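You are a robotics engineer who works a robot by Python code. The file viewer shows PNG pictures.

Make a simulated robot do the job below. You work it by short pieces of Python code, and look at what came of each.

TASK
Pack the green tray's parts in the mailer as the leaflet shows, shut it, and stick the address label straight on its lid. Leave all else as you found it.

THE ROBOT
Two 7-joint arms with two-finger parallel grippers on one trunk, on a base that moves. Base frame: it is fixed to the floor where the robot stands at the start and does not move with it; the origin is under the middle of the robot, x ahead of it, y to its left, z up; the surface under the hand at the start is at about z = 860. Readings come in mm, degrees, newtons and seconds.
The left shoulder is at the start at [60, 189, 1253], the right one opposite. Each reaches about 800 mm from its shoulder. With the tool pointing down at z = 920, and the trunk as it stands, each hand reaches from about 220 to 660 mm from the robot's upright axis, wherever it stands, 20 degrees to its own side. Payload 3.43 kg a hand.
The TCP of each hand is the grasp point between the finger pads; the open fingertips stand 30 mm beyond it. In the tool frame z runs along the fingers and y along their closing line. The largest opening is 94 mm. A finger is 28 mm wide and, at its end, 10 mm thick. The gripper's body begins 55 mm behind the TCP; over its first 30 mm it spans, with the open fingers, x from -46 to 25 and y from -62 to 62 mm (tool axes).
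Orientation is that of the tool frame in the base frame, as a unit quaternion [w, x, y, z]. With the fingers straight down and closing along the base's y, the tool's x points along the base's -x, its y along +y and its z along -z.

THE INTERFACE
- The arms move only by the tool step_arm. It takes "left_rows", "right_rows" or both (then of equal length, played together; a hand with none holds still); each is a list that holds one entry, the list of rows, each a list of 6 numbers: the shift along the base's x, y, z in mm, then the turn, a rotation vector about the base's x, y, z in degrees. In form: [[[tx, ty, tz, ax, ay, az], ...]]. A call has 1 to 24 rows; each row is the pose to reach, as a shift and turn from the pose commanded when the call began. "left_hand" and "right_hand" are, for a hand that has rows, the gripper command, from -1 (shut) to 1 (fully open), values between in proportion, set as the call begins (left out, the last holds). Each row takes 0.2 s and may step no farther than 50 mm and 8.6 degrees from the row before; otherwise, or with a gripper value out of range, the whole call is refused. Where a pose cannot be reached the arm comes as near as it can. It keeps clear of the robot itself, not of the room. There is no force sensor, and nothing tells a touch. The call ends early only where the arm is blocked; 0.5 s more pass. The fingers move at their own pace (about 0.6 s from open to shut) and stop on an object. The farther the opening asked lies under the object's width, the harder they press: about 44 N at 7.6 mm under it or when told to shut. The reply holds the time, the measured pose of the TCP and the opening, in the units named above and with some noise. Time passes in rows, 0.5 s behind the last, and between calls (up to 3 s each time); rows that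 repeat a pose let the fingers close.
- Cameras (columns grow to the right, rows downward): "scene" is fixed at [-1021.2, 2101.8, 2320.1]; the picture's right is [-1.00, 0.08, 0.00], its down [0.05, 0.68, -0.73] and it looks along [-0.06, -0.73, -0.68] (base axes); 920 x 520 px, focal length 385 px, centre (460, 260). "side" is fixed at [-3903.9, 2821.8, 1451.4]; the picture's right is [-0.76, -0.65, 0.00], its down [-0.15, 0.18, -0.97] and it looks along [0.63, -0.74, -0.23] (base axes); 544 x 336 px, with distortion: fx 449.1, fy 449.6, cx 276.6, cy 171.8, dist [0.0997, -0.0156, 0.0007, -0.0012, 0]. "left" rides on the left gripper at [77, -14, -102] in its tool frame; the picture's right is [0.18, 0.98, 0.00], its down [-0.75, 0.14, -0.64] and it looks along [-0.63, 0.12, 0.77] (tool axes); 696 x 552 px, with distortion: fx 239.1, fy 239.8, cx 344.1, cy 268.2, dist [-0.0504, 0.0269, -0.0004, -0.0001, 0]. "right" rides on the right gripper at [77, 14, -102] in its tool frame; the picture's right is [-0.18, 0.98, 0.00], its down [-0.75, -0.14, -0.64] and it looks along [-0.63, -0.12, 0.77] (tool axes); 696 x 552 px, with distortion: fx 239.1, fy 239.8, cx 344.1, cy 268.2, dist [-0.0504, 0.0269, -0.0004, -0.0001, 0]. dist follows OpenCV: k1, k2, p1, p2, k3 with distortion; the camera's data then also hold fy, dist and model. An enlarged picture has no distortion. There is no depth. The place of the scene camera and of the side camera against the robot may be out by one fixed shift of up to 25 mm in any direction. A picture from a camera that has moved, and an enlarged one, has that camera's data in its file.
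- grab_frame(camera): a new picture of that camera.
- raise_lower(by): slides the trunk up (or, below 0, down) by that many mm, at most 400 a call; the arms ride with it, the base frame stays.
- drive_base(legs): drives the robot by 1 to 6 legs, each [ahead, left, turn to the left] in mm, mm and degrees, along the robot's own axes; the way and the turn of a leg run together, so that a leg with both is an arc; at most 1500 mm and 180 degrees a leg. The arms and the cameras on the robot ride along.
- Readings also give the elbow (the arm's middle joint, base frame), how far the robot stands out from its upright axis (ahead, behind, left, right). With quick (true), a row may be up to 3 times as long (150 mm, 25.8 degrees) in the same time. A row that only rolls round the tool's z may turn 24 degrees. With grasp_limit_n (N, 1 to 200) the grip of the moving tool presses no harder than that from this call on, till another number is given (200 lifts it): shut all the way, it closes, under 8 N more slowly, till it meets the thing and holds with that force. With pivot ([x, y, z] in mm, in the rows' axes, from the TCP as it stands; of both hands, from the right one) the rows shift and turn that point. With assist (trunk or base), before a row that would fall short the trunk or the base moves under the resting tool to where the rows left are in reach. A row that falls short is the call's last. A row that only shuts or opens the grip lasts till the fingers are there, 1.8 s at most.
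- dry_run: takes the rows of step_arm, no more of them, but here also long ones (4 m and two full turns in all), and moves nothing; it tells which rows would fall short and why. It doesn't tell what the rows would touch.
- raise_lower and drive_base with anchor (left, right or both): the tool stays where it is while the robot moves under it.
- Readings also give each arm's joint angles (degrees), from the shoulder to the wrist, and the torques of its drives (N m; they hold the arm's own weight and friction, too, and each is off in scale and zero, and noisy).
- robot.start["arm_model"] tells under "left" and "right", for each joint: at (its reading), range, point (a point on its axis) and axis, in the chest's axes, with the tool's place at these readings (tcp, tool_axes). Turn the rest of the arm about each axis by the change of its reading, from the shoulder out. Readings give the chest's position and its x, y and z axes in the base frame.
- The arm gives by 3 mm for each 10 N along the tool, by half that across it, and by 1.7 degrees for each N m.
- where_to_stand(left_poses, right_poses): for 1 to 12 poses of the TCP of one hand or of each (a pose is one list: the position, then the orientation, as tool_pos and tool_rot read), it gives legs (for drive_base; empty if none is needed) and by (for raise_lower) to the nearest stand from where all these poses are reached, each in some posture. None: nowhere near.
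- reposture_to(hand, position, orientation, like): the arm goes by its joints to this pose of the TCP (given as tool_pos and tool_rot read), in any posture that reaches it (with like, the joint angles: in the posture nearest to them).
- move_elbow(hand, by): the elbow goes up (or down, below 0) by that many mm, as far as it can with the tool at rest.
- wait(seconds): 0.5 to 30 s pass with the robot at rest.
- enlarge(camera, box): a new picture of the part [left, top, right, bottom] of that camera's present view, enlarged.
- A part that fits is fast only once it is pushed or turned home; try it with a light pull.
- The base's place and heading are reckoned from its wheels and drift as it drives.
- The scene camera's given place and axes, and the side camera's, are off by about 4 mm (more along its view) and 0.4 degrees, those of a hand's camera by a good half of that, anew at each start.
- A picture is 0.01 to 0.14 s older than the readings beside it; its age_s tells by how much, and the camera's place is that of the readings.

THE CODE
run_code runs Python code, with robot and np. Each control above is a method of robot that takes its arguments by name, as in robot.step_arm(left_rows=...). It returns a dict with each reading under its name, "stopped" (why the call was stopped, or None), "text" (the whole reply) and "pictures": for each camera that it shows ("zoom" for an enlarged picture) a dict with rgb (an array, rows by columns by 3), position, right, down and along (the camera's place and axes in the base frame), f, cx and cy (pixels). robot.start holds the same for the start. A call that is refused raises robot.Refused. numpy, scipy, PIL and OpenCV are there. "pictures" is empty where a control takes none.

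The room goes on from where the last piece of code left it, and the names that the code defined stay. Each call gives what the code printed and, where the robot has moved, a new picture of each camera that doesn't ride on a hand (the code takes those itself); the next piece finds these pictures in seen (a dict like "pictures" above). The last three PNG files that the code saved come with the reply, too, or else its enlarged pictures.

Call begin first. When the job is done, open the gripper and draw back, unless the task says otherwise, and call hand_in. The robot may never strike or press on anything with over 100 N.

Request:
begin()

```text
The code runs in /workdir/runs/start0.
time: 0.0
left_tool_pos: [263.1, 319.8, 1111.4]
left_tool_rot: [0.001, 0.0, 1.0, 0.001]
left_gripper_width: 93.9
left_joint angles: [32.7, -7.4, 33.4, 125.3, 0.0, 28.7, -32.7]
left_joint torques: [0.05, -5.67, -5.66, -3.56, -0.02, 0.04, 0.03]
left_elbow: [128.2, 230.3, 1539.4]
right_tool_pos: [283.5, 41.2, 1112.4]
right_tool_rot: [0.0, 0.0, 1.0, -0.001]
right_gripper_width: 94.0
right_joint angles: [-45.9, 12.6, 17.8, 117.0, 0.0, 32.6, 45.9]
right_joint torques: [-0.6, -8.84, -7.18, -2.94, 0.08, 0.05, -0.05]
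right_elbow: [159.8, -84.3, 1526.2]
trunk travel left (down, up): [-825.0, 165.0]
robot x, y, heading: [2.3, -0.7, 0.2]
stands out: [338.0, 230.0, 382.0, 280.0]
chest position: [0.1, 0.8, 1251.8]
chest axes: [[1.0, 0.0, -0.0006], [0.0, 1.0, -0.0009], [0.0006, 0.0009, 1.0]]
at 0 s; pictures: scene, side
```

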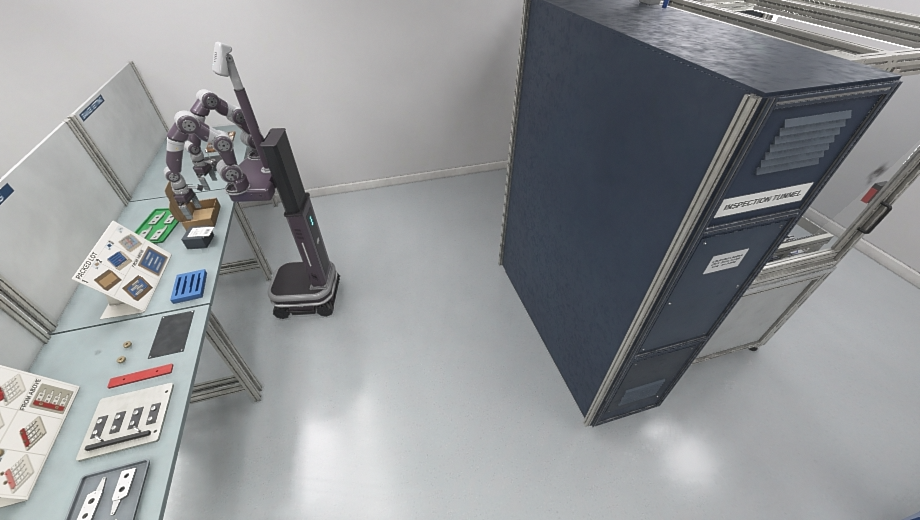

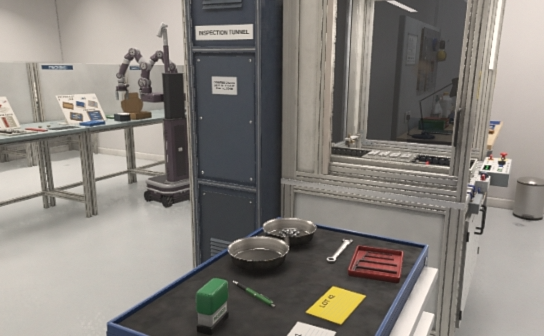

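```python
from PIL import Image
import numpy as np
def save(pic,name):
    Image.fromarray(np.asarray(pic['rgb']).astype(np.uint8)).save(name)
r=robot.grab_frame(camera='left'); save(r['pictures']['left'],'l.png'); print({k:v for k,v in r['pictures']['left'].items() if k!='rgb'})
r=robot.grab_frame(camera='right'); save(r['pictures']['right'],'r.png')
r=robot.enlarge(camera='scene',box=[60,150,260,330]); save(r['pictures']['zoom'],'z.png')
print(r['text']); print(robot.start.keys()); print(robot.start['arm_model'])
```

```text
{'position': array([ 187.4,  305.8, 1212.9]), 'right': array([-1.831e-01,  9.831e-01,  3.000e-04]), 'down': array([0.7548, 0.1404, 0.6408]), 'along': array([ 0.6299,  0.1175, -0.7677]), 'f': 239.1, 'cx': 344.1, 'cy': 268.2, 'fy': 239.8, 'dist': array([-0.0504,  0.0269, -0.0004, -0.0001,  0.    ]), 'model': 'radial', 'age_s': 0.025}
2.89 times; it has an f, cx and cy of its own
dict_keys(['stopped', 'text', 'time', 'left_tool_pos', 'left_tool_rot', 'left_gripper_width', 'left_joint angles', 'left_joint torques', 'left_elbow', 'right_tool_pos', 'right_tool_rot', 'right_gripper_width', 'right_joint angles', 'right_joint torques', 'right_elbow', 'trunk travel left (down, up)', 'robot x, y, heading', 'stands out', 'chest position', 'chest axes', 'pictures', 'arm_model'])
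{'left': {'at': [32.69, -7.43, 33.39, 125.32, -0.01, 28.72, -32.69], 'range': [[-129.0, 129.0], [-18.0, 155.0], [-26.0, 95.0], [2.0, 147.0], [-164.0, 164.0], [-115.0, 55.0], [-172.0, 172.0]], 'point': [[59.3, 187.7, -99.4], [59.3, 187.6, 0.6], [41.9, 176.4, 158.0], [126.5, 230.7, 285.7], [187.2, 269.6, 226.5], [261.7, 317.5, 65.3], [261.7, 317.6, -4.7]], 'axis': [[-0.0006, -0.0009, 1.0], [-0.5401, 0.8416, 0.0005], [-0.5401, 0.8416, 0.0005], [-0.5401, 0.8416, 0.0005], [-0.4049, -0.2604, 0.8765], [-0.5401, 0.8416, 0.0005], [-0.0006, -0.001, 1.0]], 'slides': [False, False, False, False, False, False, False], 'tcp': [261.8, 317.7, -139.7], 'tool_axes': [[-1.0, 0.0001, -0.0006], [0.0001, 1.0, 0.001], [0.0006, 0.001, -1.0]]}, 'right': {'at': [-45.93, 12.64, 17.76, 116.96, 0.0, 32.64, 45.93], 'range': [[-129.0, 129.0], [-18.0, 155.0], [-26.0, 95.0], [2.0, 147.0], [-164.0, 164.0], [-115.0, 55.0], [-172.0, 172.0]], 'point': [[59.3, -189.9, -99.7], [59.3, -190.0, 0.3], [83.3, -165.2, 155.2], [159.9, -86.1, 274.7], [212.7, -31.5, 220.6], [281.8, 39.9, 65.8], [281.9, 40.0, -4.2]], 'axis': [[0.0006, 0.0009, -1.0], [-0.7185, 0.6955, 0.0002], [-0.7185, 0.6955, 0.0002], [-0.7185, 0.6955, 0.0002], [0.3756, 0.3883, -0.8415], [-0.7186, 0.6954, 0.0002], [0.0006, 0.0009, -1.0]], 'slides': [False, False, False, False, False, False, False], 'tcp': [281.9, 40.1, -139.2], 'tool_axes': [[-1.0, -0.0002, -0.0006], [-0.0002, 1.0, 0.0009], [0.0006, 0.0009, -1.0]]}}
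at 0 s; pictures: l.png, r.png, z.png
```

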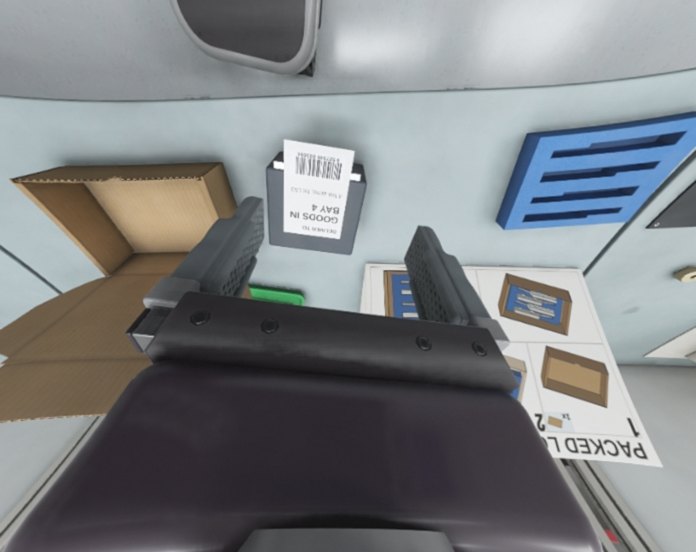

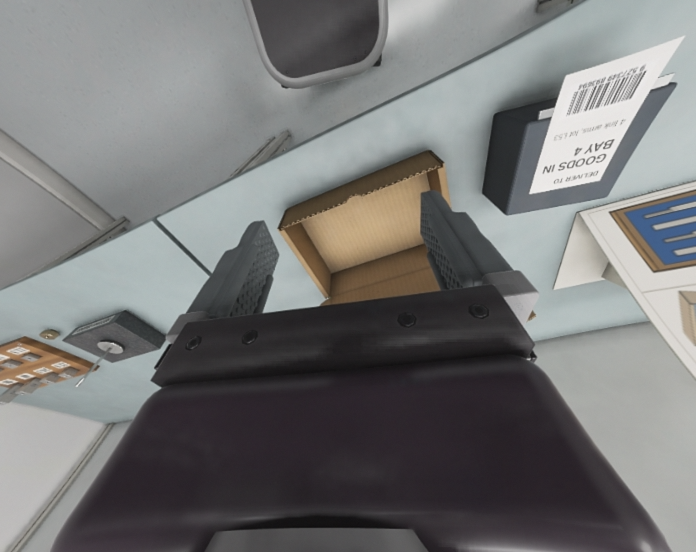

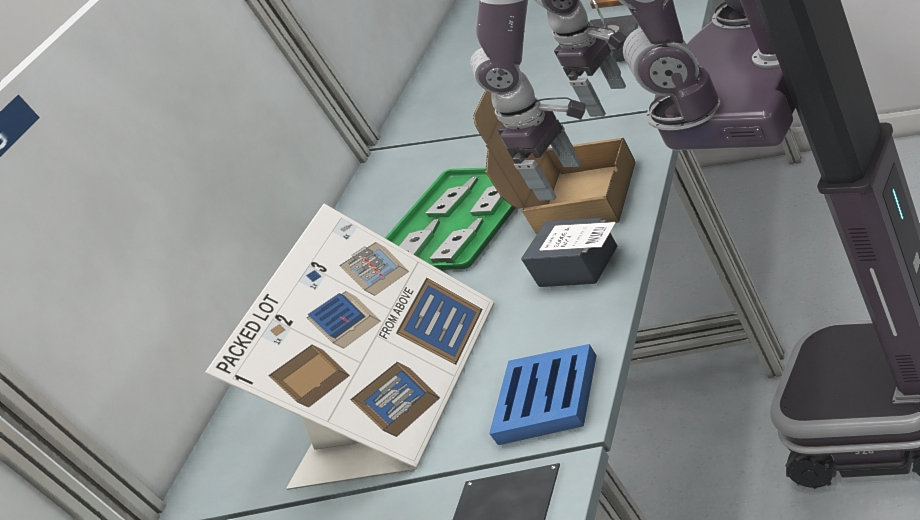

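```python
r=robot.enlarge(camera='scene',box=[70,215,175,320]); save(r['pictures']['zoom'],'z1.png')
r=robot.enlarge(camera='scene',box=[130,175,230,255]); save(r['pictures']['zoom'],'z2.png')
r=robot.enlarge(camera='left',box=[480,250,680,480]); Image.fromarray(r['pictures']['zoom']['rgb']).rotate(180).save('z3.png')
print(r['pictures']['zoom']['rgb'].shape)
```

```text
(549, 696, 3)
at 0 s; pictures: z1.png, z2.png, z3.png
```

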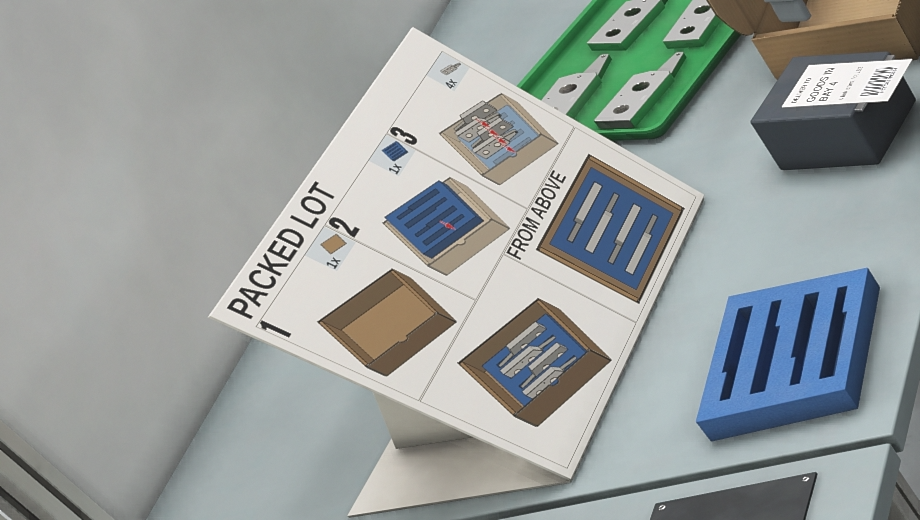

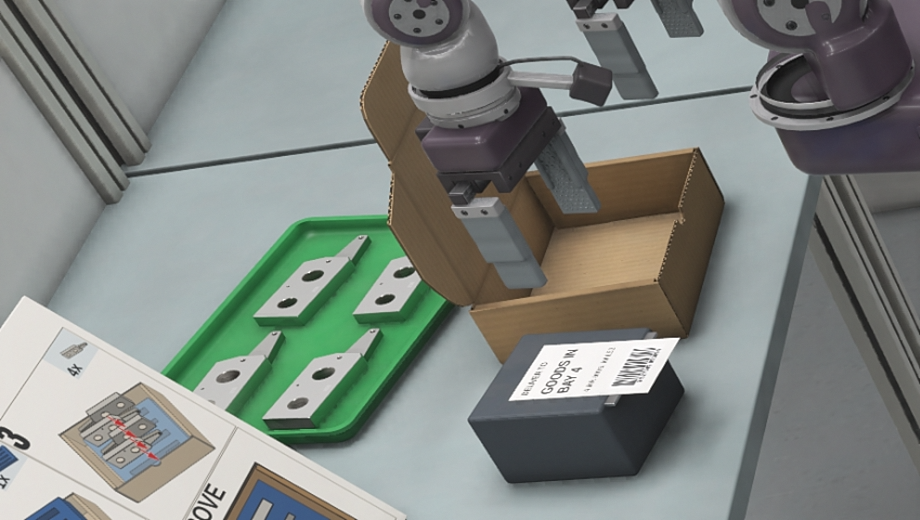

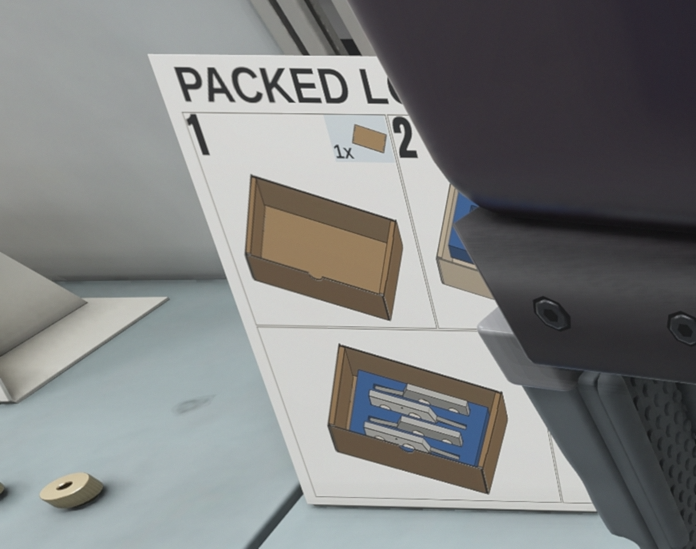

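```python
import cv2, time
from scipy.spatial.transform import Rotation as Rot
np.set_printoptions(precision=1,suppress=True,linewidth=160)
def ray(p,u,v):
    f=p['f']; fy=p.get('fy',f) or f
    d=p.get('dist',None)
    if d is not None and np.any(np.asarray(d)!=0):
        K=np.array([[f,0,p['cx']],[0,fy,p['cy']],[0,0,1.]])
        x,y=cv2.undistortPointsIter(np.array([[[u,v]]],float),K,np.asarray(d,float),None,None,(3,100,1e-9))[0,0]
    else:
        x=(u-p['cx'])/f; y=(v-p['cy'])/fy
    D=np.asarray(p['along'])+x*np.asarray(p['right'])+y*np.asarray(p['down'])
    return np.asarray(p['position'],float),D/np.linalg.norm(D)
def onz(p,u,v,z):
    o,d=ray(p,u,v); return o+d*(z-o[2])/d[2]
def proj(p,P):
    P=np.atleast_2d(np.asarray(P,float))-np.asarray(p['position'])
    c=np.stack([P@p['right'],P@p['down'],P@p['along']],1)
    f=p['f']; fy=p.get('fy',f) or f
    K=np.array([[f,0,p['cx']],[0,fy,p['cy']],[0,0,1.]])
    d=p.get('dist',None); d=np.zeros(5) if d is None else np.asarray(d,float)
    return cv2.projectPoints(c,np.zeros(3),np.zeros(3),K,d)[0][:,0]
def tri(obs):
    A=np.zeros((3,3));b=np.zeros(3);R=[]
    for p,u,v in obs:
        o,d=ray(p,u,v);M=np.eye(3)-np.outer(d,d);A+=M;b+=M@o;R.append((o,M))
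    X=np.linalg.solve(A,b)
    return X,[round(float(np.linalg.norm(M@(X-o))),1) for o,M in R]
def q2R(q): return Rot.from_quat([q[1],q[2],q[3],q[0]])
def R2q(R):
    q=R.as_quat(); return [float(q[3]),float(q[0]),float(q[1]),float(q[2])]
L0=robot.grab_frame(camera='left')['pictures']['left']
R0=robot.grab_frame(camera='right')['pictures']['right']
S0=robot.start['pictures']['scene']
print('label corners')
for a,b in [((284,140),(566,74)),((355,150),(685,36)),((340,239),(600,181)),((283,231),(529,193))]:
    print(tri([(L0,*a),(R0,*b)]))
print('box front top corners')
print(tri([(L0,10,180),(R0,279,229)]), tri([(L0,203,177),(R0,446,165)]))
print('box bottom front left',tri([(L0,221,162),(R0,430,150)]))
print('leaflet',onz(L0,583,270,860),onz(L0,364,264,860))
print('foam',[onz(L0,*a,860) for a in [(495,222),(527,133)]])
print('table edge',onz(L0,200,99,860),onz(L0,500,85,860))
```

```text
label corners
(array([250. , 253.9, 937.6]), [3.3, 3.3])
(array([247.4, 329.1, 938.3]), [2.0, 2.0])
(array([360.2, 332.6, 939.4]), [1.8, 1.8])
(array([361. , 256.4, 939. ]), [2.5, 2.5])
box front top corners
(array([360.1, -64.9, 925.3]), [1.9, 1.9]) (array([312.5, 157.2, 926.7]), [0.9, 0.9])
box bottom front left (array([311.2, 155.3, 867.6]), [2.1, 2.1])
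leaflet [395.1 826.5 860. ] [459.9 395.  860. ]
foam [array([331.4, 590.9, 860. ]), array([203.2, 556.1, 860. ])]
table edge [244.2 136.5 860. ] [164.6 490.5 860. ]
at 0 s; pictures: none, as the robot has not moved
```

```python
RD=q2R([0,0,1,0])
def ori(yaw=0,pitch=0,roll=0):
    # pitch>0: fingers lean forward (along yawed x); roll>0: fingers lean to yawed +y
    return Rot.from_euler('z',yaw,degrees=True)*Rot.from_euler('x',roll,degrees=True)*Rot.from_euler('y',-pitch,degrees=True)*RD
CMD={h:[np.array(robot.start[h+'_tool_pos'],float),q2R(robot.start[h+'_tool_rot'])] for h in ('left','right')}
LAST=robot.start
def sync(r,hands=('left','right')):
    for h in hands: CMD[h]=[np.array(r[h+'_tool_pos'],float),q2R(r[h+'_tool_rot'])]
def path_rows(h,wps,step=40,astep=7.5):
    p,R=CMD[h]; out=[]
    for P,Q in wps:
        P=np.array(P,float) if P is not None else p; Q=Q if Q is not None else R
        rv=(Q*R.inv()).as_rotvec()
        n=max(1,int(np.ceil(np.linalg.norm(P-p)/step-1e-6)),int(np.ceil(np.degrees(np.linalg.norm(rv))/astep-1e-6)))
        for i in range(1,n+1):
            out.append((p+(P-p)*i/n,Rot.from_rotvec(rv*i/n)*R))
        p,R=P,Q
    return out
def torows(h,poses):
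    p,R=CMD[h]
    return [[*map(float,P-p),*map(float,np.degrees((Q*R.inv()).as_rotvec()))] for P,Q in poses]
def report(h,r):
    e=np.array(r[h+'_tool_pos'])-CMD[h][0]; a=np.degrees((q2R(r[h+'_tool_rot'])*CMD[h][1].inv()).as_rotvec())
    print(h,'pos',np.array(r[h+'_tool_pos']),'err',e,'aerr',a,'w',r[h+'_gripper_width'],'t',r['time'],'STOP '+str(r['stopped']) if r['stopped'] else '')
def play(h,poses,grip=None,quiet=False,**kw):
    global LAST
    while poses:
        ch,poses=poses[:24],poses[24:]
        a={h+'_rows':[torows(h,ch)]}
        if grip is not None: a[h+'_hand']=grip
        r=robot.step_arm(**a,**kw); LAST=r
        CMD[h]=[ch[-1][0].copy(),ch[-1][1]]
        if r['stopped']:
            report(h,r); print(r['text']); sync(r,[h]); return r
    if not quiet: report(h,r)
    return r
def go(h,P=None,Q=None,grip=None,step=40,astep=7.5,hold=0,**kw):
    ps=path_rows(h,[(P,Q)],step,astep); ps+= [ps[-1]]*hold
    return play(h,ps,grip,**kw)
def gow(h,wps,grip=None,step=40,astep=7.5,hold=0,**kw):
    ps=path_rows(h,wps,step,astep); ps+= [ps[-1]]*hold
    return play(h,ps,grip,**kw)
def dry(h,wps):
    ps=[(np.array(P,float),Q) for P,Q in wps]
    r=robot.dry_run(**{h+'_rows':[torows(h,ps)]}); print(r['text']); return r
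def gw(w): return float(np.clip(w/94*2-1,-1,1))
def snap(c,name=None,rot=True):
    p=robot.grab_frame(camera=c)['pictures'][c]
    if name: save(p,name)
    return p
def zoom(c,box,name=None):
    p=robot.enlarge(camera=c,box=[int(b) for b in box])['pictures']['zoom']
    if name: save(p,name)
    return p
dry('left',[((400,580,1160),ori(12,30))])
```

```text
every row is in reach
at 0 s; pictures: scene, side
```

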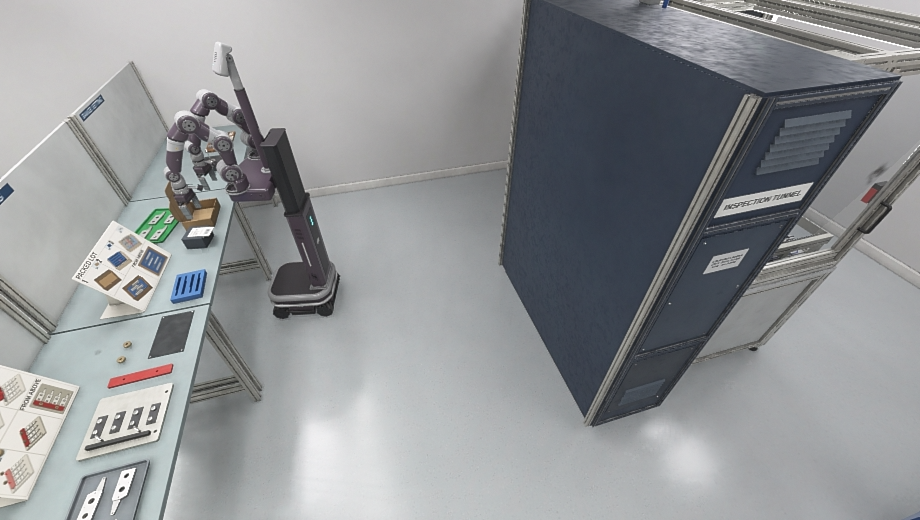

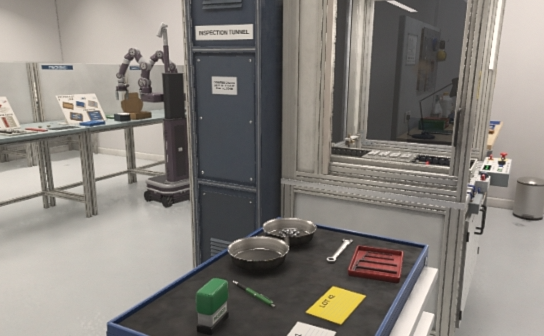

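```python
go('left',(380,590,1160),ori(12,32))
L1=snap('left'); Image.fromarray(L1['rgb']).rotate(180).save('l.png')
```

```text
left pos [ 379.4  589.8 1161.1] err [-0.6 -0.2  1.1] aerr [-0.4 -0.  -0.3] w 93.9 t 2.9
at 3 s; pictures: scene, side, l.png
```

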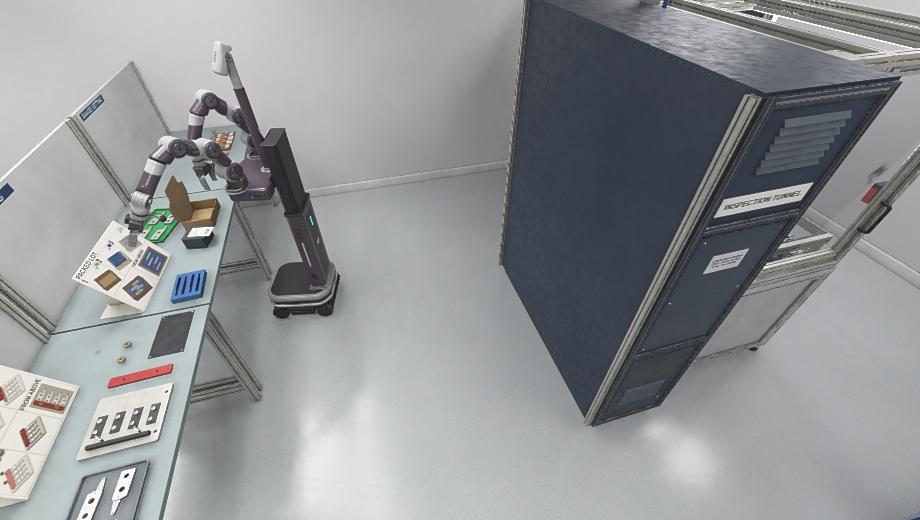

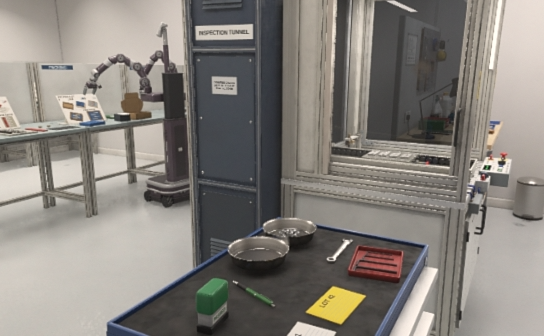

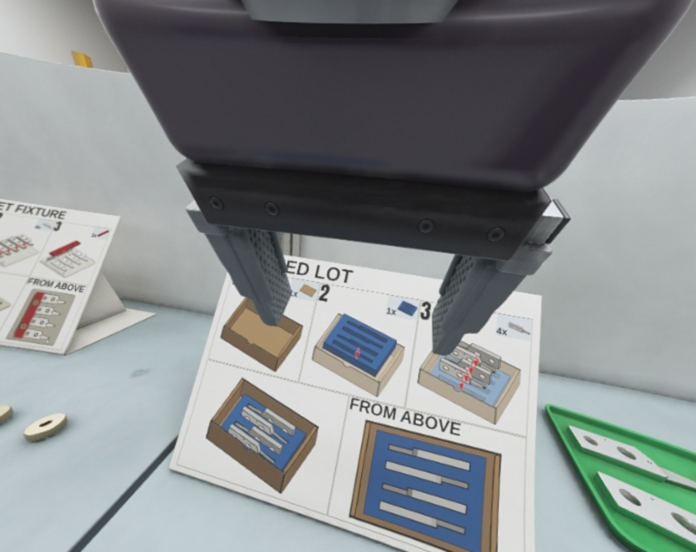

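```python
def zoomr(c,box,name):
    # box in 180-rotated picture coordinates
    l,t,r_,b=box
    p=zoom(c,[696-r_,552-b,696-l,552-t]); Image.fromarray(p['rgb']).rotate(180).save(name); return p
zoomr('left',[400,310,540,430],'z1.png')
zoomr('left',[340,410,520,552],'z2.png')
zoomr('left',[195,370,335,500],'z3.png')
```

```text
at 3 s; pictures: z1.png, z2.png, z3.png
```

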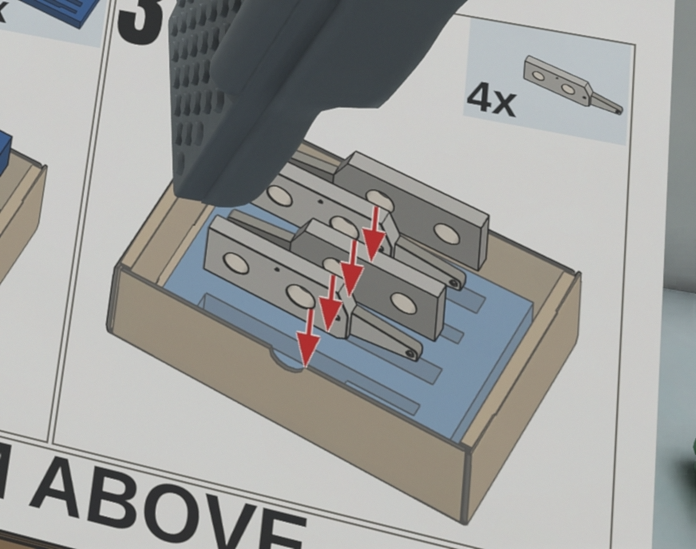

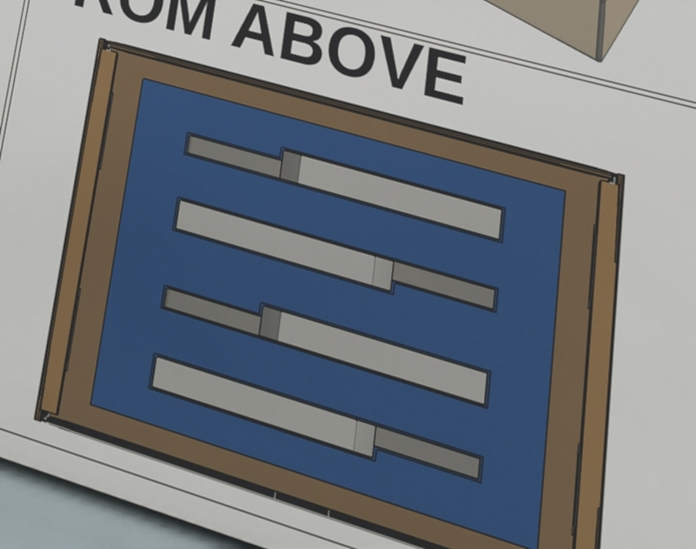

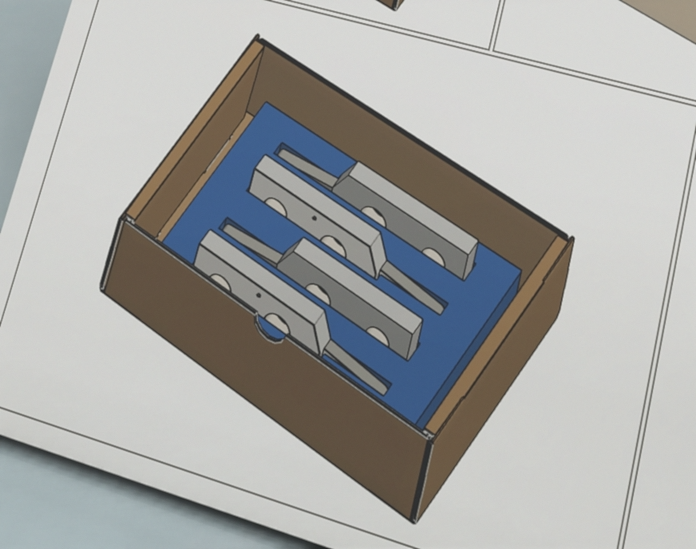

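```python
zoomr('left',[295,285,425,405],'z1.png')
go('left',(290,660,1130),ori(12,0))
L2=snap('left'); Image.fromarray(L2['rgb']).rotate(180).save('l.png')
```

```text
left pos [ 307.4  643.2 1136.6] err [ 17.4 -16.8   6.6] aerr [ 1.2 -6.1 -0. ] w 93.9 t 4.8
at 5 s; pictures: scene, side, z1.png, l.png
```

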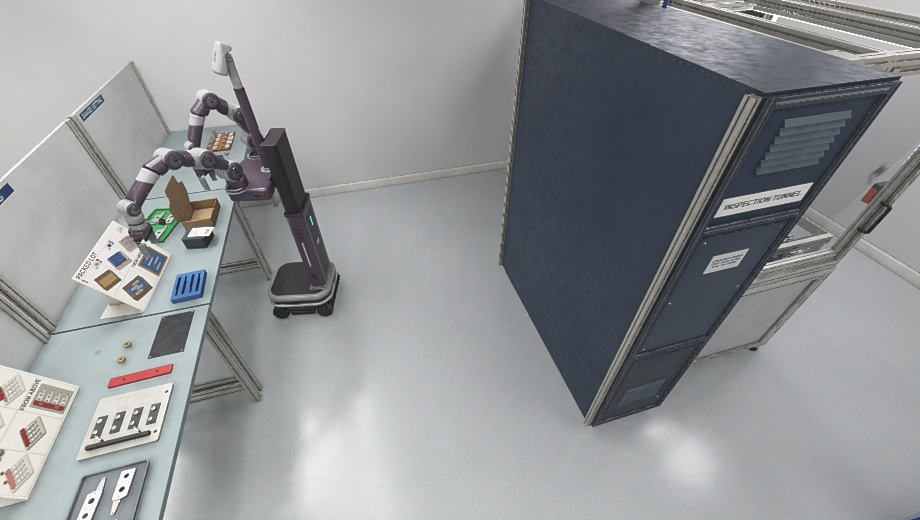

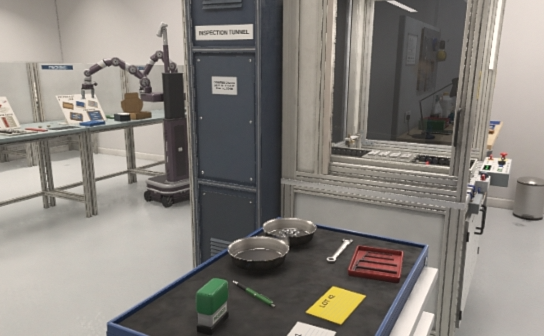

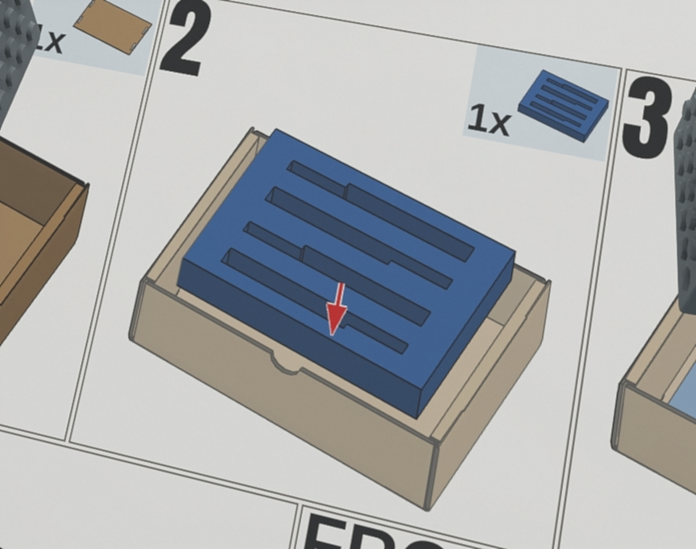

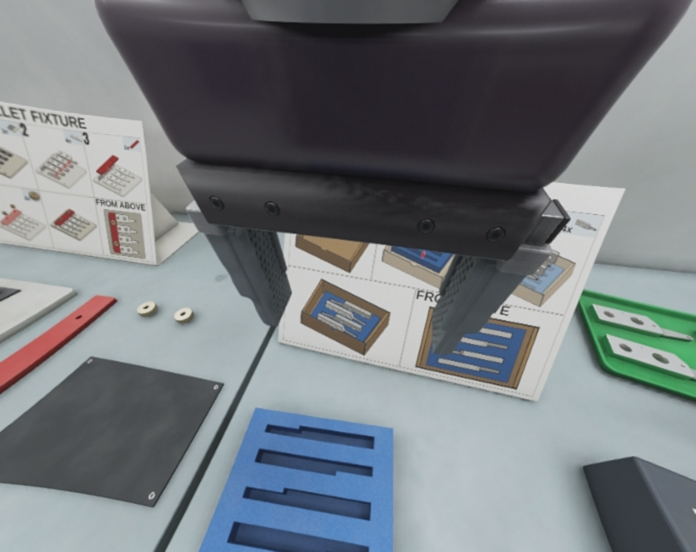

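```python
print(LAST['text']); print(LAST.keys())
```

```text
time: 4.8
left_tool_pos: [307.4, 643.2, 1136.6]
left_tool_rot: [0.054, -0.104, 0.993, 0.005]
left_gripper_width: 93.9
left_joint angles: [63.5, 41.1, 10.6, 68.6, 6.0, 55.9, -54.8]
left_joint torques: [0.07, -15.02, -8.18, -5.88, 0.13, -0.11, 0.05]
left_elbow: [172.1, 413.8, 1448.7]
left hand out of reach, approached as far as the arm can: row 5 (row 5: joint 6 at its end (1 is at the shoulder); short by 24.0 mm and 6.0 degrees)
right_tool_pos: [283.5, 41.2, 1112.7]
right_tool_rot: [-0.001, 0.0, 1.0, -0.001]
right_gripper_width: 94.0
right_joint angles: [-45.8, 10.2, 22.9, 114.2, 0.0, 32.7, 45.8]
right_joint torques: [-0.49, -8.31, -7.17, -3.25, 0.1, -0.03, 0.0]
right_elbow: [160.4, -88.6, 1528.1]
left joints allow a turn about the tool's z of: [110.0, -220.0]
trunk travel left (down, up): [-825.0, 165.0]
robot x, y, heading: [2.3, -0.7, 0.2]
stands out: [349.0, 230.0, 708.0, 279.0]
chest position: [-0.3, 2.9, 1258.1]
chest axes: [[1.0, 0.0, -0.0008], [0.0, 1.0, -0.0019], [0.0008, 0.0019, 1.0]]
dict_keys(['stopped', 'text', 'time', 'left_tool_pos', 'left_tool_rot', 'left_gripper_width', 'left_joint angles', 'left_joint torques', 'left_elbow', 'left hand out of reach, approached as far as the arm can', 'right_tool_pos', 'right_tool_rot', 'right_gripper_width', 'right_joint angles', 'right_joint torques', 'right_elbow', "left joints allow a turn about the tool's z of", 'trunk travel left (down, up)', 'robot x, y, heading', 'stands out', 'chest position', 'chest axes', 'pictures'])
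at 5 s; pictures: none, as the robot has not moved
```

```python
def short(r): return [k+': '+str(r[k]) for k in r if 'out of reach' in k or 'short' in k or 'block' in k]
def play(h,poses,grip=None,quiet=False,**kw):
    global LAST
    while poses:
        ch,poses=poses[:24],poses[24:]
        a={h+'_rows':[torows(h,ch)]}
        if grip is not None: a[h+'_hand']=grip
        r=robot.step_arm(**a,**kw); LAST=r
        CMD[h]=[ch[-1][0].copy(),ch[-1][1]]
        if r['stopped'] or short(r):
            report(h,r); print(r['text']); sync(r,[h]); raise RuntimeError('move fell short')
    if not quiet: report(h,r)
    return r
sync(LAST,['left'])
r=robot.raise_lower(by=100); print(r['text']); sync(r)
dry('left',[((270,640,1100),ori(12,0))])
```

```text
time: 6.5
left_tool_pos: [308.0, 645.5, 1233.8]
left_tool_rot: [0.054, -0.104, 0.993, 0.005]
left_gripper_width: 93.9
left_joint angles: [63.5, 42.2, 7.8, 70.4, 6.0, 55.8, -54.8]
left_joint torques: [-0.21, -16.07, -8.69, -5.51, -0.02, -0.01, 0.07]
left_elbow: [171.2, 411.5, 1546.9]
right_tool_pos: [284.3, 42.8, 1211.4]
right_tool_rot: [-0.001, 0.0, 1.0, -0.002]
right_gripper_width: 94.0
right_joint angles: [-45.7, 11.7, 19.7, 116.0, 0.0, 32.6, 45.7]
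right_joint torques: [-1.14, -9.09, -6.99, -2.73, 0.13, -0.03, 0.04]
right_elbow: [160.4, -84.7, 1626.9]
trunk travel left (down, up): [-929.0, 61.0]
robot x, y, heading: [2.3, -0.7, 0.2]
stands out: [349.0, 230.0, 709.0, 279.0]
chest position: [1.9, 3.0, 1353.8]
chest axes: [[1.0, 0.0, -0.001], [0.0, 1.0, -0.0022], [0.001, 0.0022, 1.0]]
every row is in reach
at 6 s; pictures: scene, side
```

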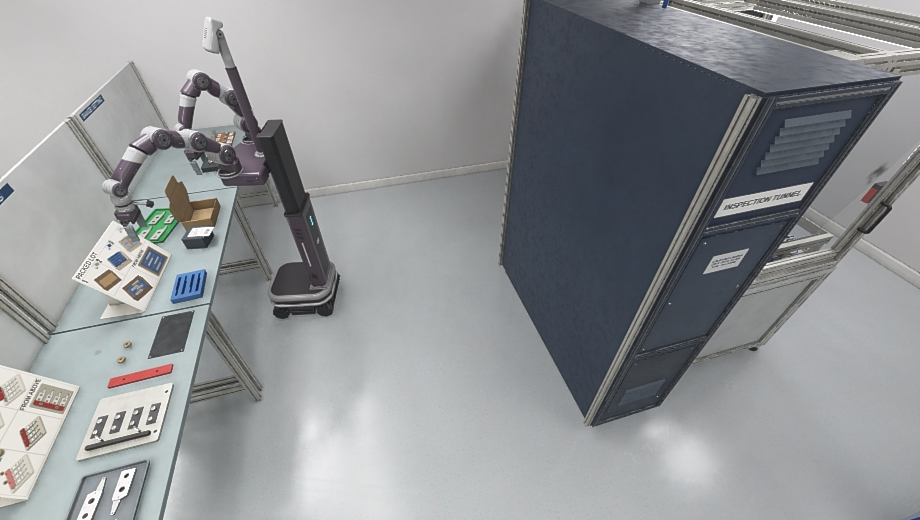

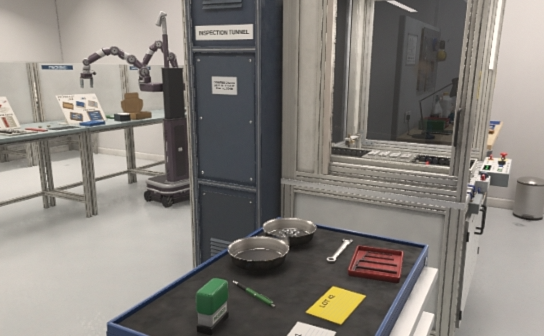

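```python
from PIL import ImageDraw
def planeview(p,O,U,V,su,sv,s=3,name=None,grid=10,lab=True):
    # picture of plane O+a*U+b*V ; a to the right in su=(a0,a1), b upward in sv=(b0,b1)
    O=np.array(O,float);U=np.array(U,float);V=np.array(V,float)
    W=int((su[1]-su[0])*s);H=int((sv[1]-sv[0])*s)
    a=su[0]+(np.arange(W)+.5)/s; b=sv[1]-(np.arange(H)+.5)/s
    P=O+a[None,:,None]*U+b[:,None,None]*V
    P=P.reshape(-1,3)-np.asarray(p['position'])
    z=P@p['along']; x=P@p['right']/z; y=P@p['down']/z
    d=p.get('dist',None)
    if d is not None and np.any(np.asarray(d)!=0):
        r2=x*x+y*y; k=1+d[0]*r2+d[1]*r2**2+d[4]*r2**3
        x,y=x*k+2*d[2]*x*y+d[3]*(r2+2*x*x), y*k+d[2]*(r2+2*y*y)+2*d[3]*x*y
    f=p['f']; fy=p.get('fy',f) or f
    u=(x*f+p['cx']); v=(y*fy+p['cy']); u[z<=0]=-10
    im=cv2.remap(np.asarray(p['rgb']),u.reshape(H,W).astype(np.float32),v.reshape(H,W).astype(np.float32),cv2.INTER_CUBIC)
    if name:
        I=Image.fromarray(im); D=ImageDraw.Draw(I,'RGBA')
        if grid:
            for g in np.arange(np.ceil(su[0]/grid)*grid,su[1],grid):
                X=(g-su[0])*s; big=g%(5*grid)==0
                D.line([X,0,X,H],fill=(255,0,0,110 if big else 35))
                if big or s*grid>=40: D.text((X+2,2),'%d'%g,fill=(255,255,0,255))
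            for g in np.arange(np.ceil(sv[0]/grid)*grid,sv[1],grid):
                Y=(sv[1]-g)*s; big=g%(5*grid)==0
                D.line([0,Y,W,Y],fill=(255,0,0,110 if big else 35))
                if big or s*grid>=40: D.text((2,Y+2),'%d'%g,fill=(255,255,0,255))
        I.save(name)
    return im
def topview(p,c,z,yaw=0,w=120,h=90,s=4,name='t.png',grid=10):
    # up = yawed +x ; right = yawed -y
    a=np.radians(yaw); F=np.array([np.cos(a),np.sin(a),0]); Rr=np.array([np.sin(a),-np.cos(a),0])
    return planeview(p,[c[0],c[1],z],Rr,F,(-w,w),(-h,h),s,name,grid)
def rsave(p,name): Image.fromarray(p['rgb']).rotate(180).save(name)
def rp(u,v): return (695-u,551-v)
go('left',(270,640,1060),ori(12,0),hold=2)
L3=snap('left'); rsave(L3,'l.png')
go('left',(270,560,1040),ori(12,0),hold=2)
L4=snap('left'); rsave(L4,'l2.png')
```

```text
left pos [ 269.3  636.6 1063.1] err [-0.7 -3.4  3.1] aerr [ 0.1  0.  -0.2] w 93.9 t 8.2 
left pos [ 268.8  559.2 1040.7] err [-1.2 -0.8  0.7] aerr [ 0.1 -0.1 -0.3] w 93.9 t 9.3
at 9 s; pictures: scene, side, l.png, l2.png
```

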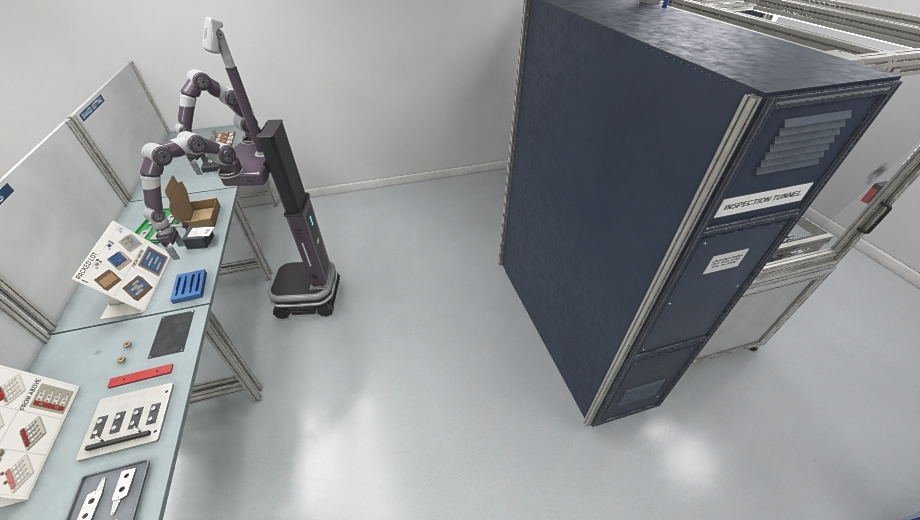

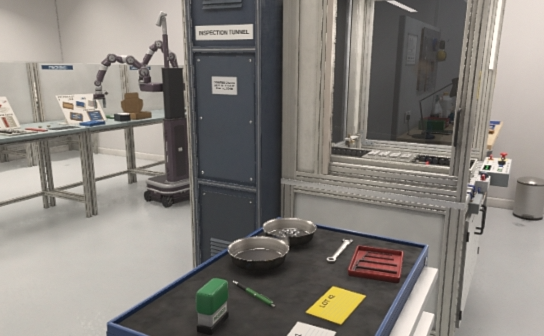

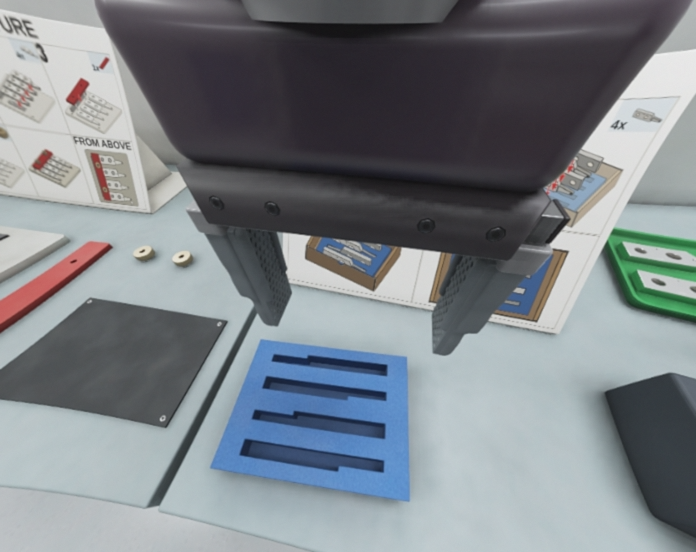

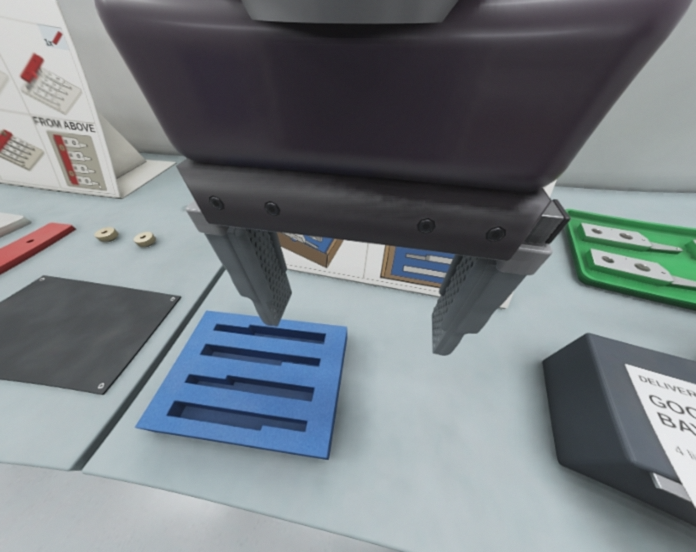

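```python
cs=[((261,340),(206,311)),((407,356),(347,326)),((410,501),(329,459)),((211,467),(136,427))]
C=[]
for a,b in cs:
    X,e=tri([(L3,*rp(*a)),(L4,*rp(*b))]); print(X,e); C.append(X)
C=np.array(C); print(C.mean(0),[np.linalg.norm(C[i]-C[i-1]) for i in range(4)])
print('table pts', tri([(L3,*rp(90,301)),(L4,*rp(43,279))]),tri([(L3,*rp(163,418)),(L4,*rp(101,386))]),tri([(L3,*rp(219,324)),(L4,*rp(175,298))]))
Z4=zoomr('left',[120,295,370,475],'z1.png')
d=C[0]+C[1]-C[2]-C[3]; yaw=np.degrees(np.arctan2(d[1],d[0])); print(yaw)
topview(Z4,C.mean(0),C[:,2].mean(),yaw,w=105,h=85,s=5,name='t.png')
```

```text
[280.2 761.8 893.7] [0.5, 0.5]
[330.  588.9 891.8] [0.6, 0.6]
[203.9 553.2 884.5] [0.7, 0.7]
[156.6 729.5 891.5] [0.6, 0.6]
[242.7 658.3 890.4] [np.float64(127.72099335572314), np.float64(179.9353905887651), np.float64(131.21119516727867), np.float64(182.64970409666924)]
table pts (array([ 240.5, 1073.3,  862.1]), [0.8, 0.8]) (array([165.9, 822.3, 866.9]), [0.7, 0.7]) (array([289.7, 855.8, 858.4]), [1.1, 1.1])
15.245075370732616
at 9 s; pictures: z1.png, t.png
```

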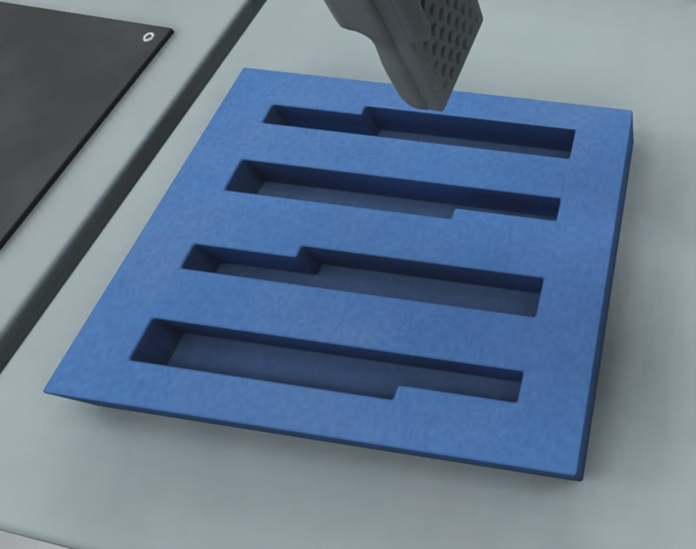

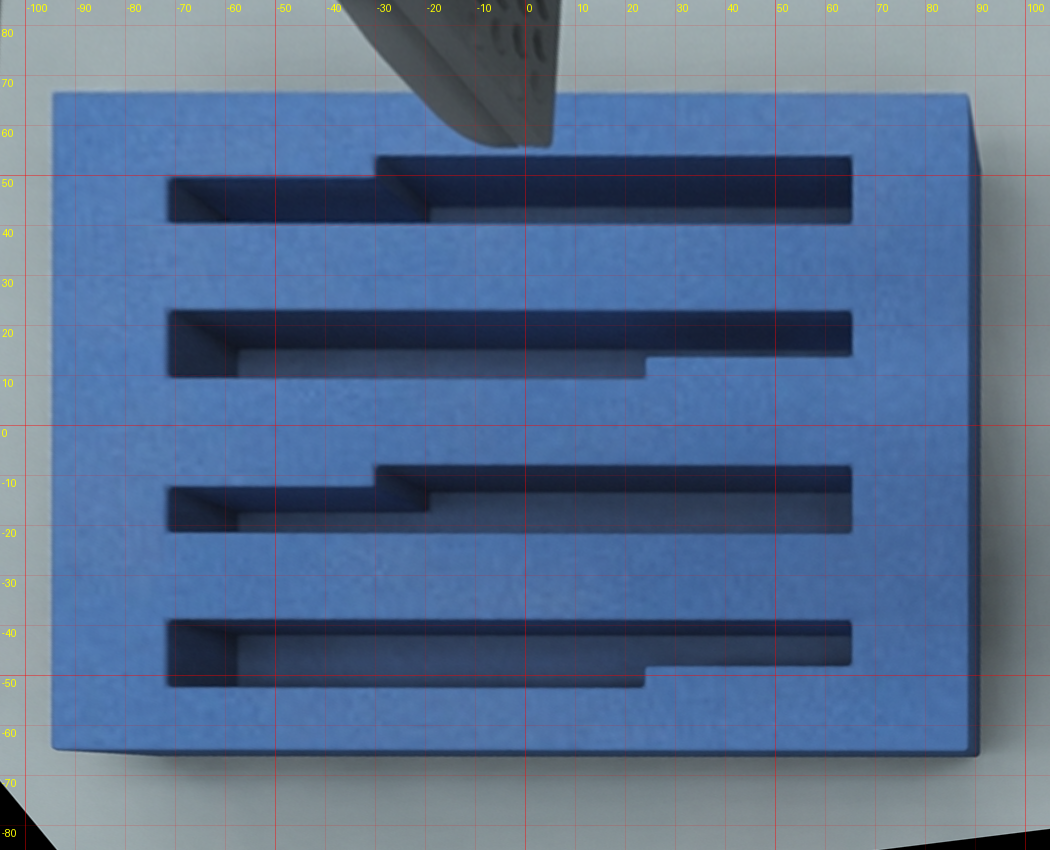

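```python
go('left',(330,380,1130),ori(-25,15),hold=2)
L5=snap('left'); rsave(L5,'l.png')
go('right',(330,20,1200),ori(12,15),hold=2)
R1=snap('right'); rsave(R1,'r.png')
```

```text
left pos [ 328.5  378.9 1132.8] err [-1.5 -1.1  2.8] aerr [-0.2 -0.1 -0.1] w 93.9 t 11.8 
right pos [ 328.8   19.4 1201.5] err [-1.2 -0.6  1.5] aerr [ 0.4 -0.1  0.1] w 94.0 t 13.4
at 13 s; pictures: scene, side, l.png, r.png
```

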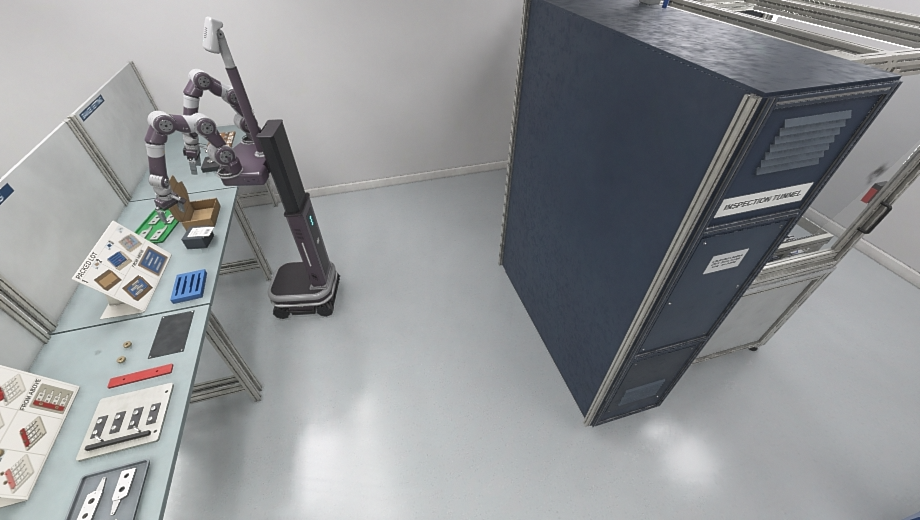

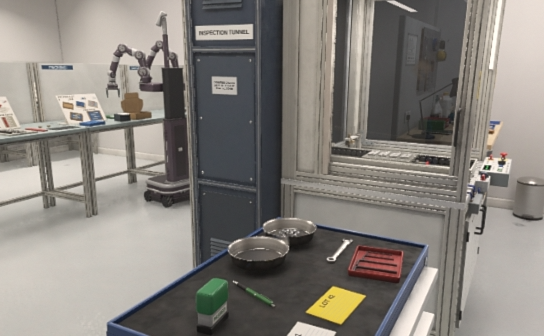

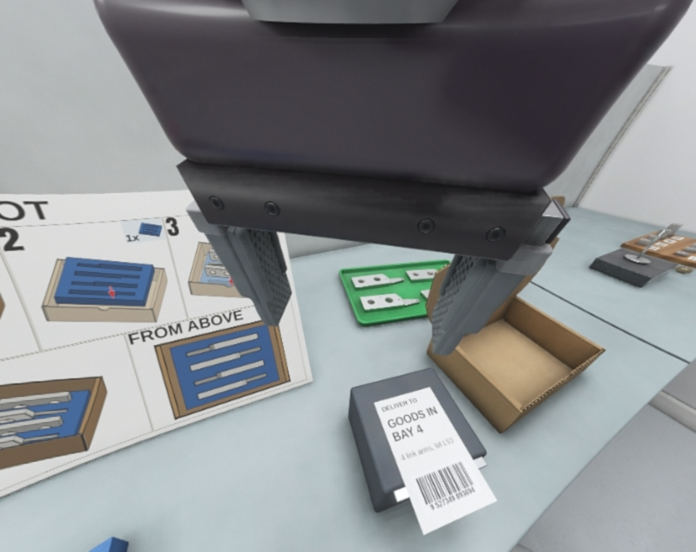

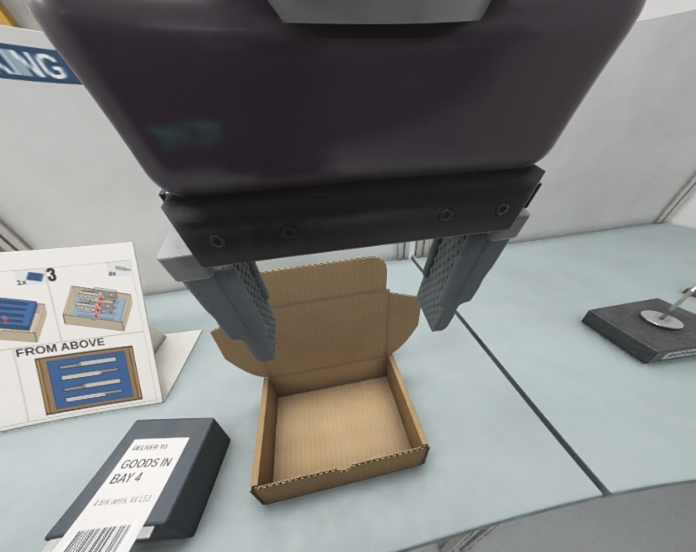

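```python
ZR1=zoomr('right',[170,240,500,520],'z1.png')
ZL5=zoomr('left',[400,210,640,440],'z2.png')
ZS=zoom('scene',[130,165,230,255],'z3.png')
```

```text
at 13 s; pictures: z1.png, z2.png, z3.png
```

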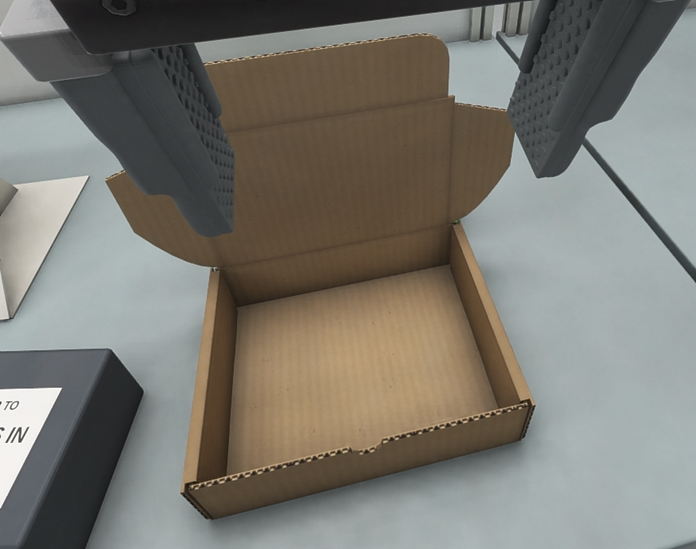

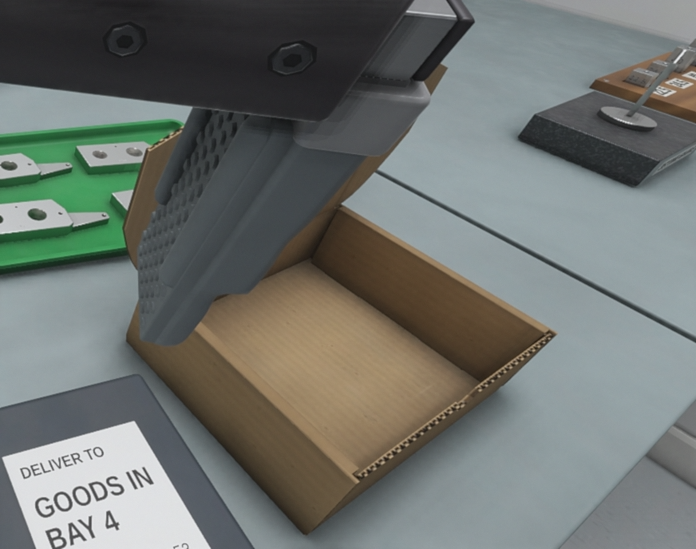

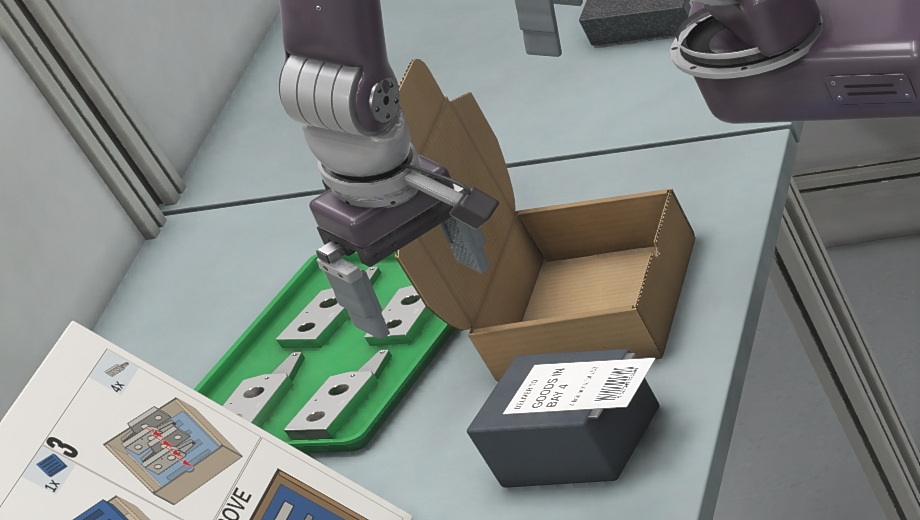

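```python
dry('left',[((470,330,1120),ori(-60,15))])
dry('right',[((480,-150,1150),ori(95,20))])
go('left',(470,330,1120),ori(-60,15),hold=2)
L6=snap('left'); rsave(L6,'l.png')
go('right',(480,-150,1150),ori(95,20),hold=2)
R2=snap('right'); rsave(R2,'r.png')
```

```text
every row is in reach
every row is in reach
left pos [ 467.1  329.5 1122.7] err [-2.9 -0.5  2.7] aerr [-0.1 -0.   0.1] w 93.9 t 15.1 
right pos [ 478.8 -151.  1150.8] err [-1.2 -1.   0.8] aerr [-0.   0.2  0.1] w 94.0 t 18.9
at 19 s; pictures: scene, side, l.png, r.png
```

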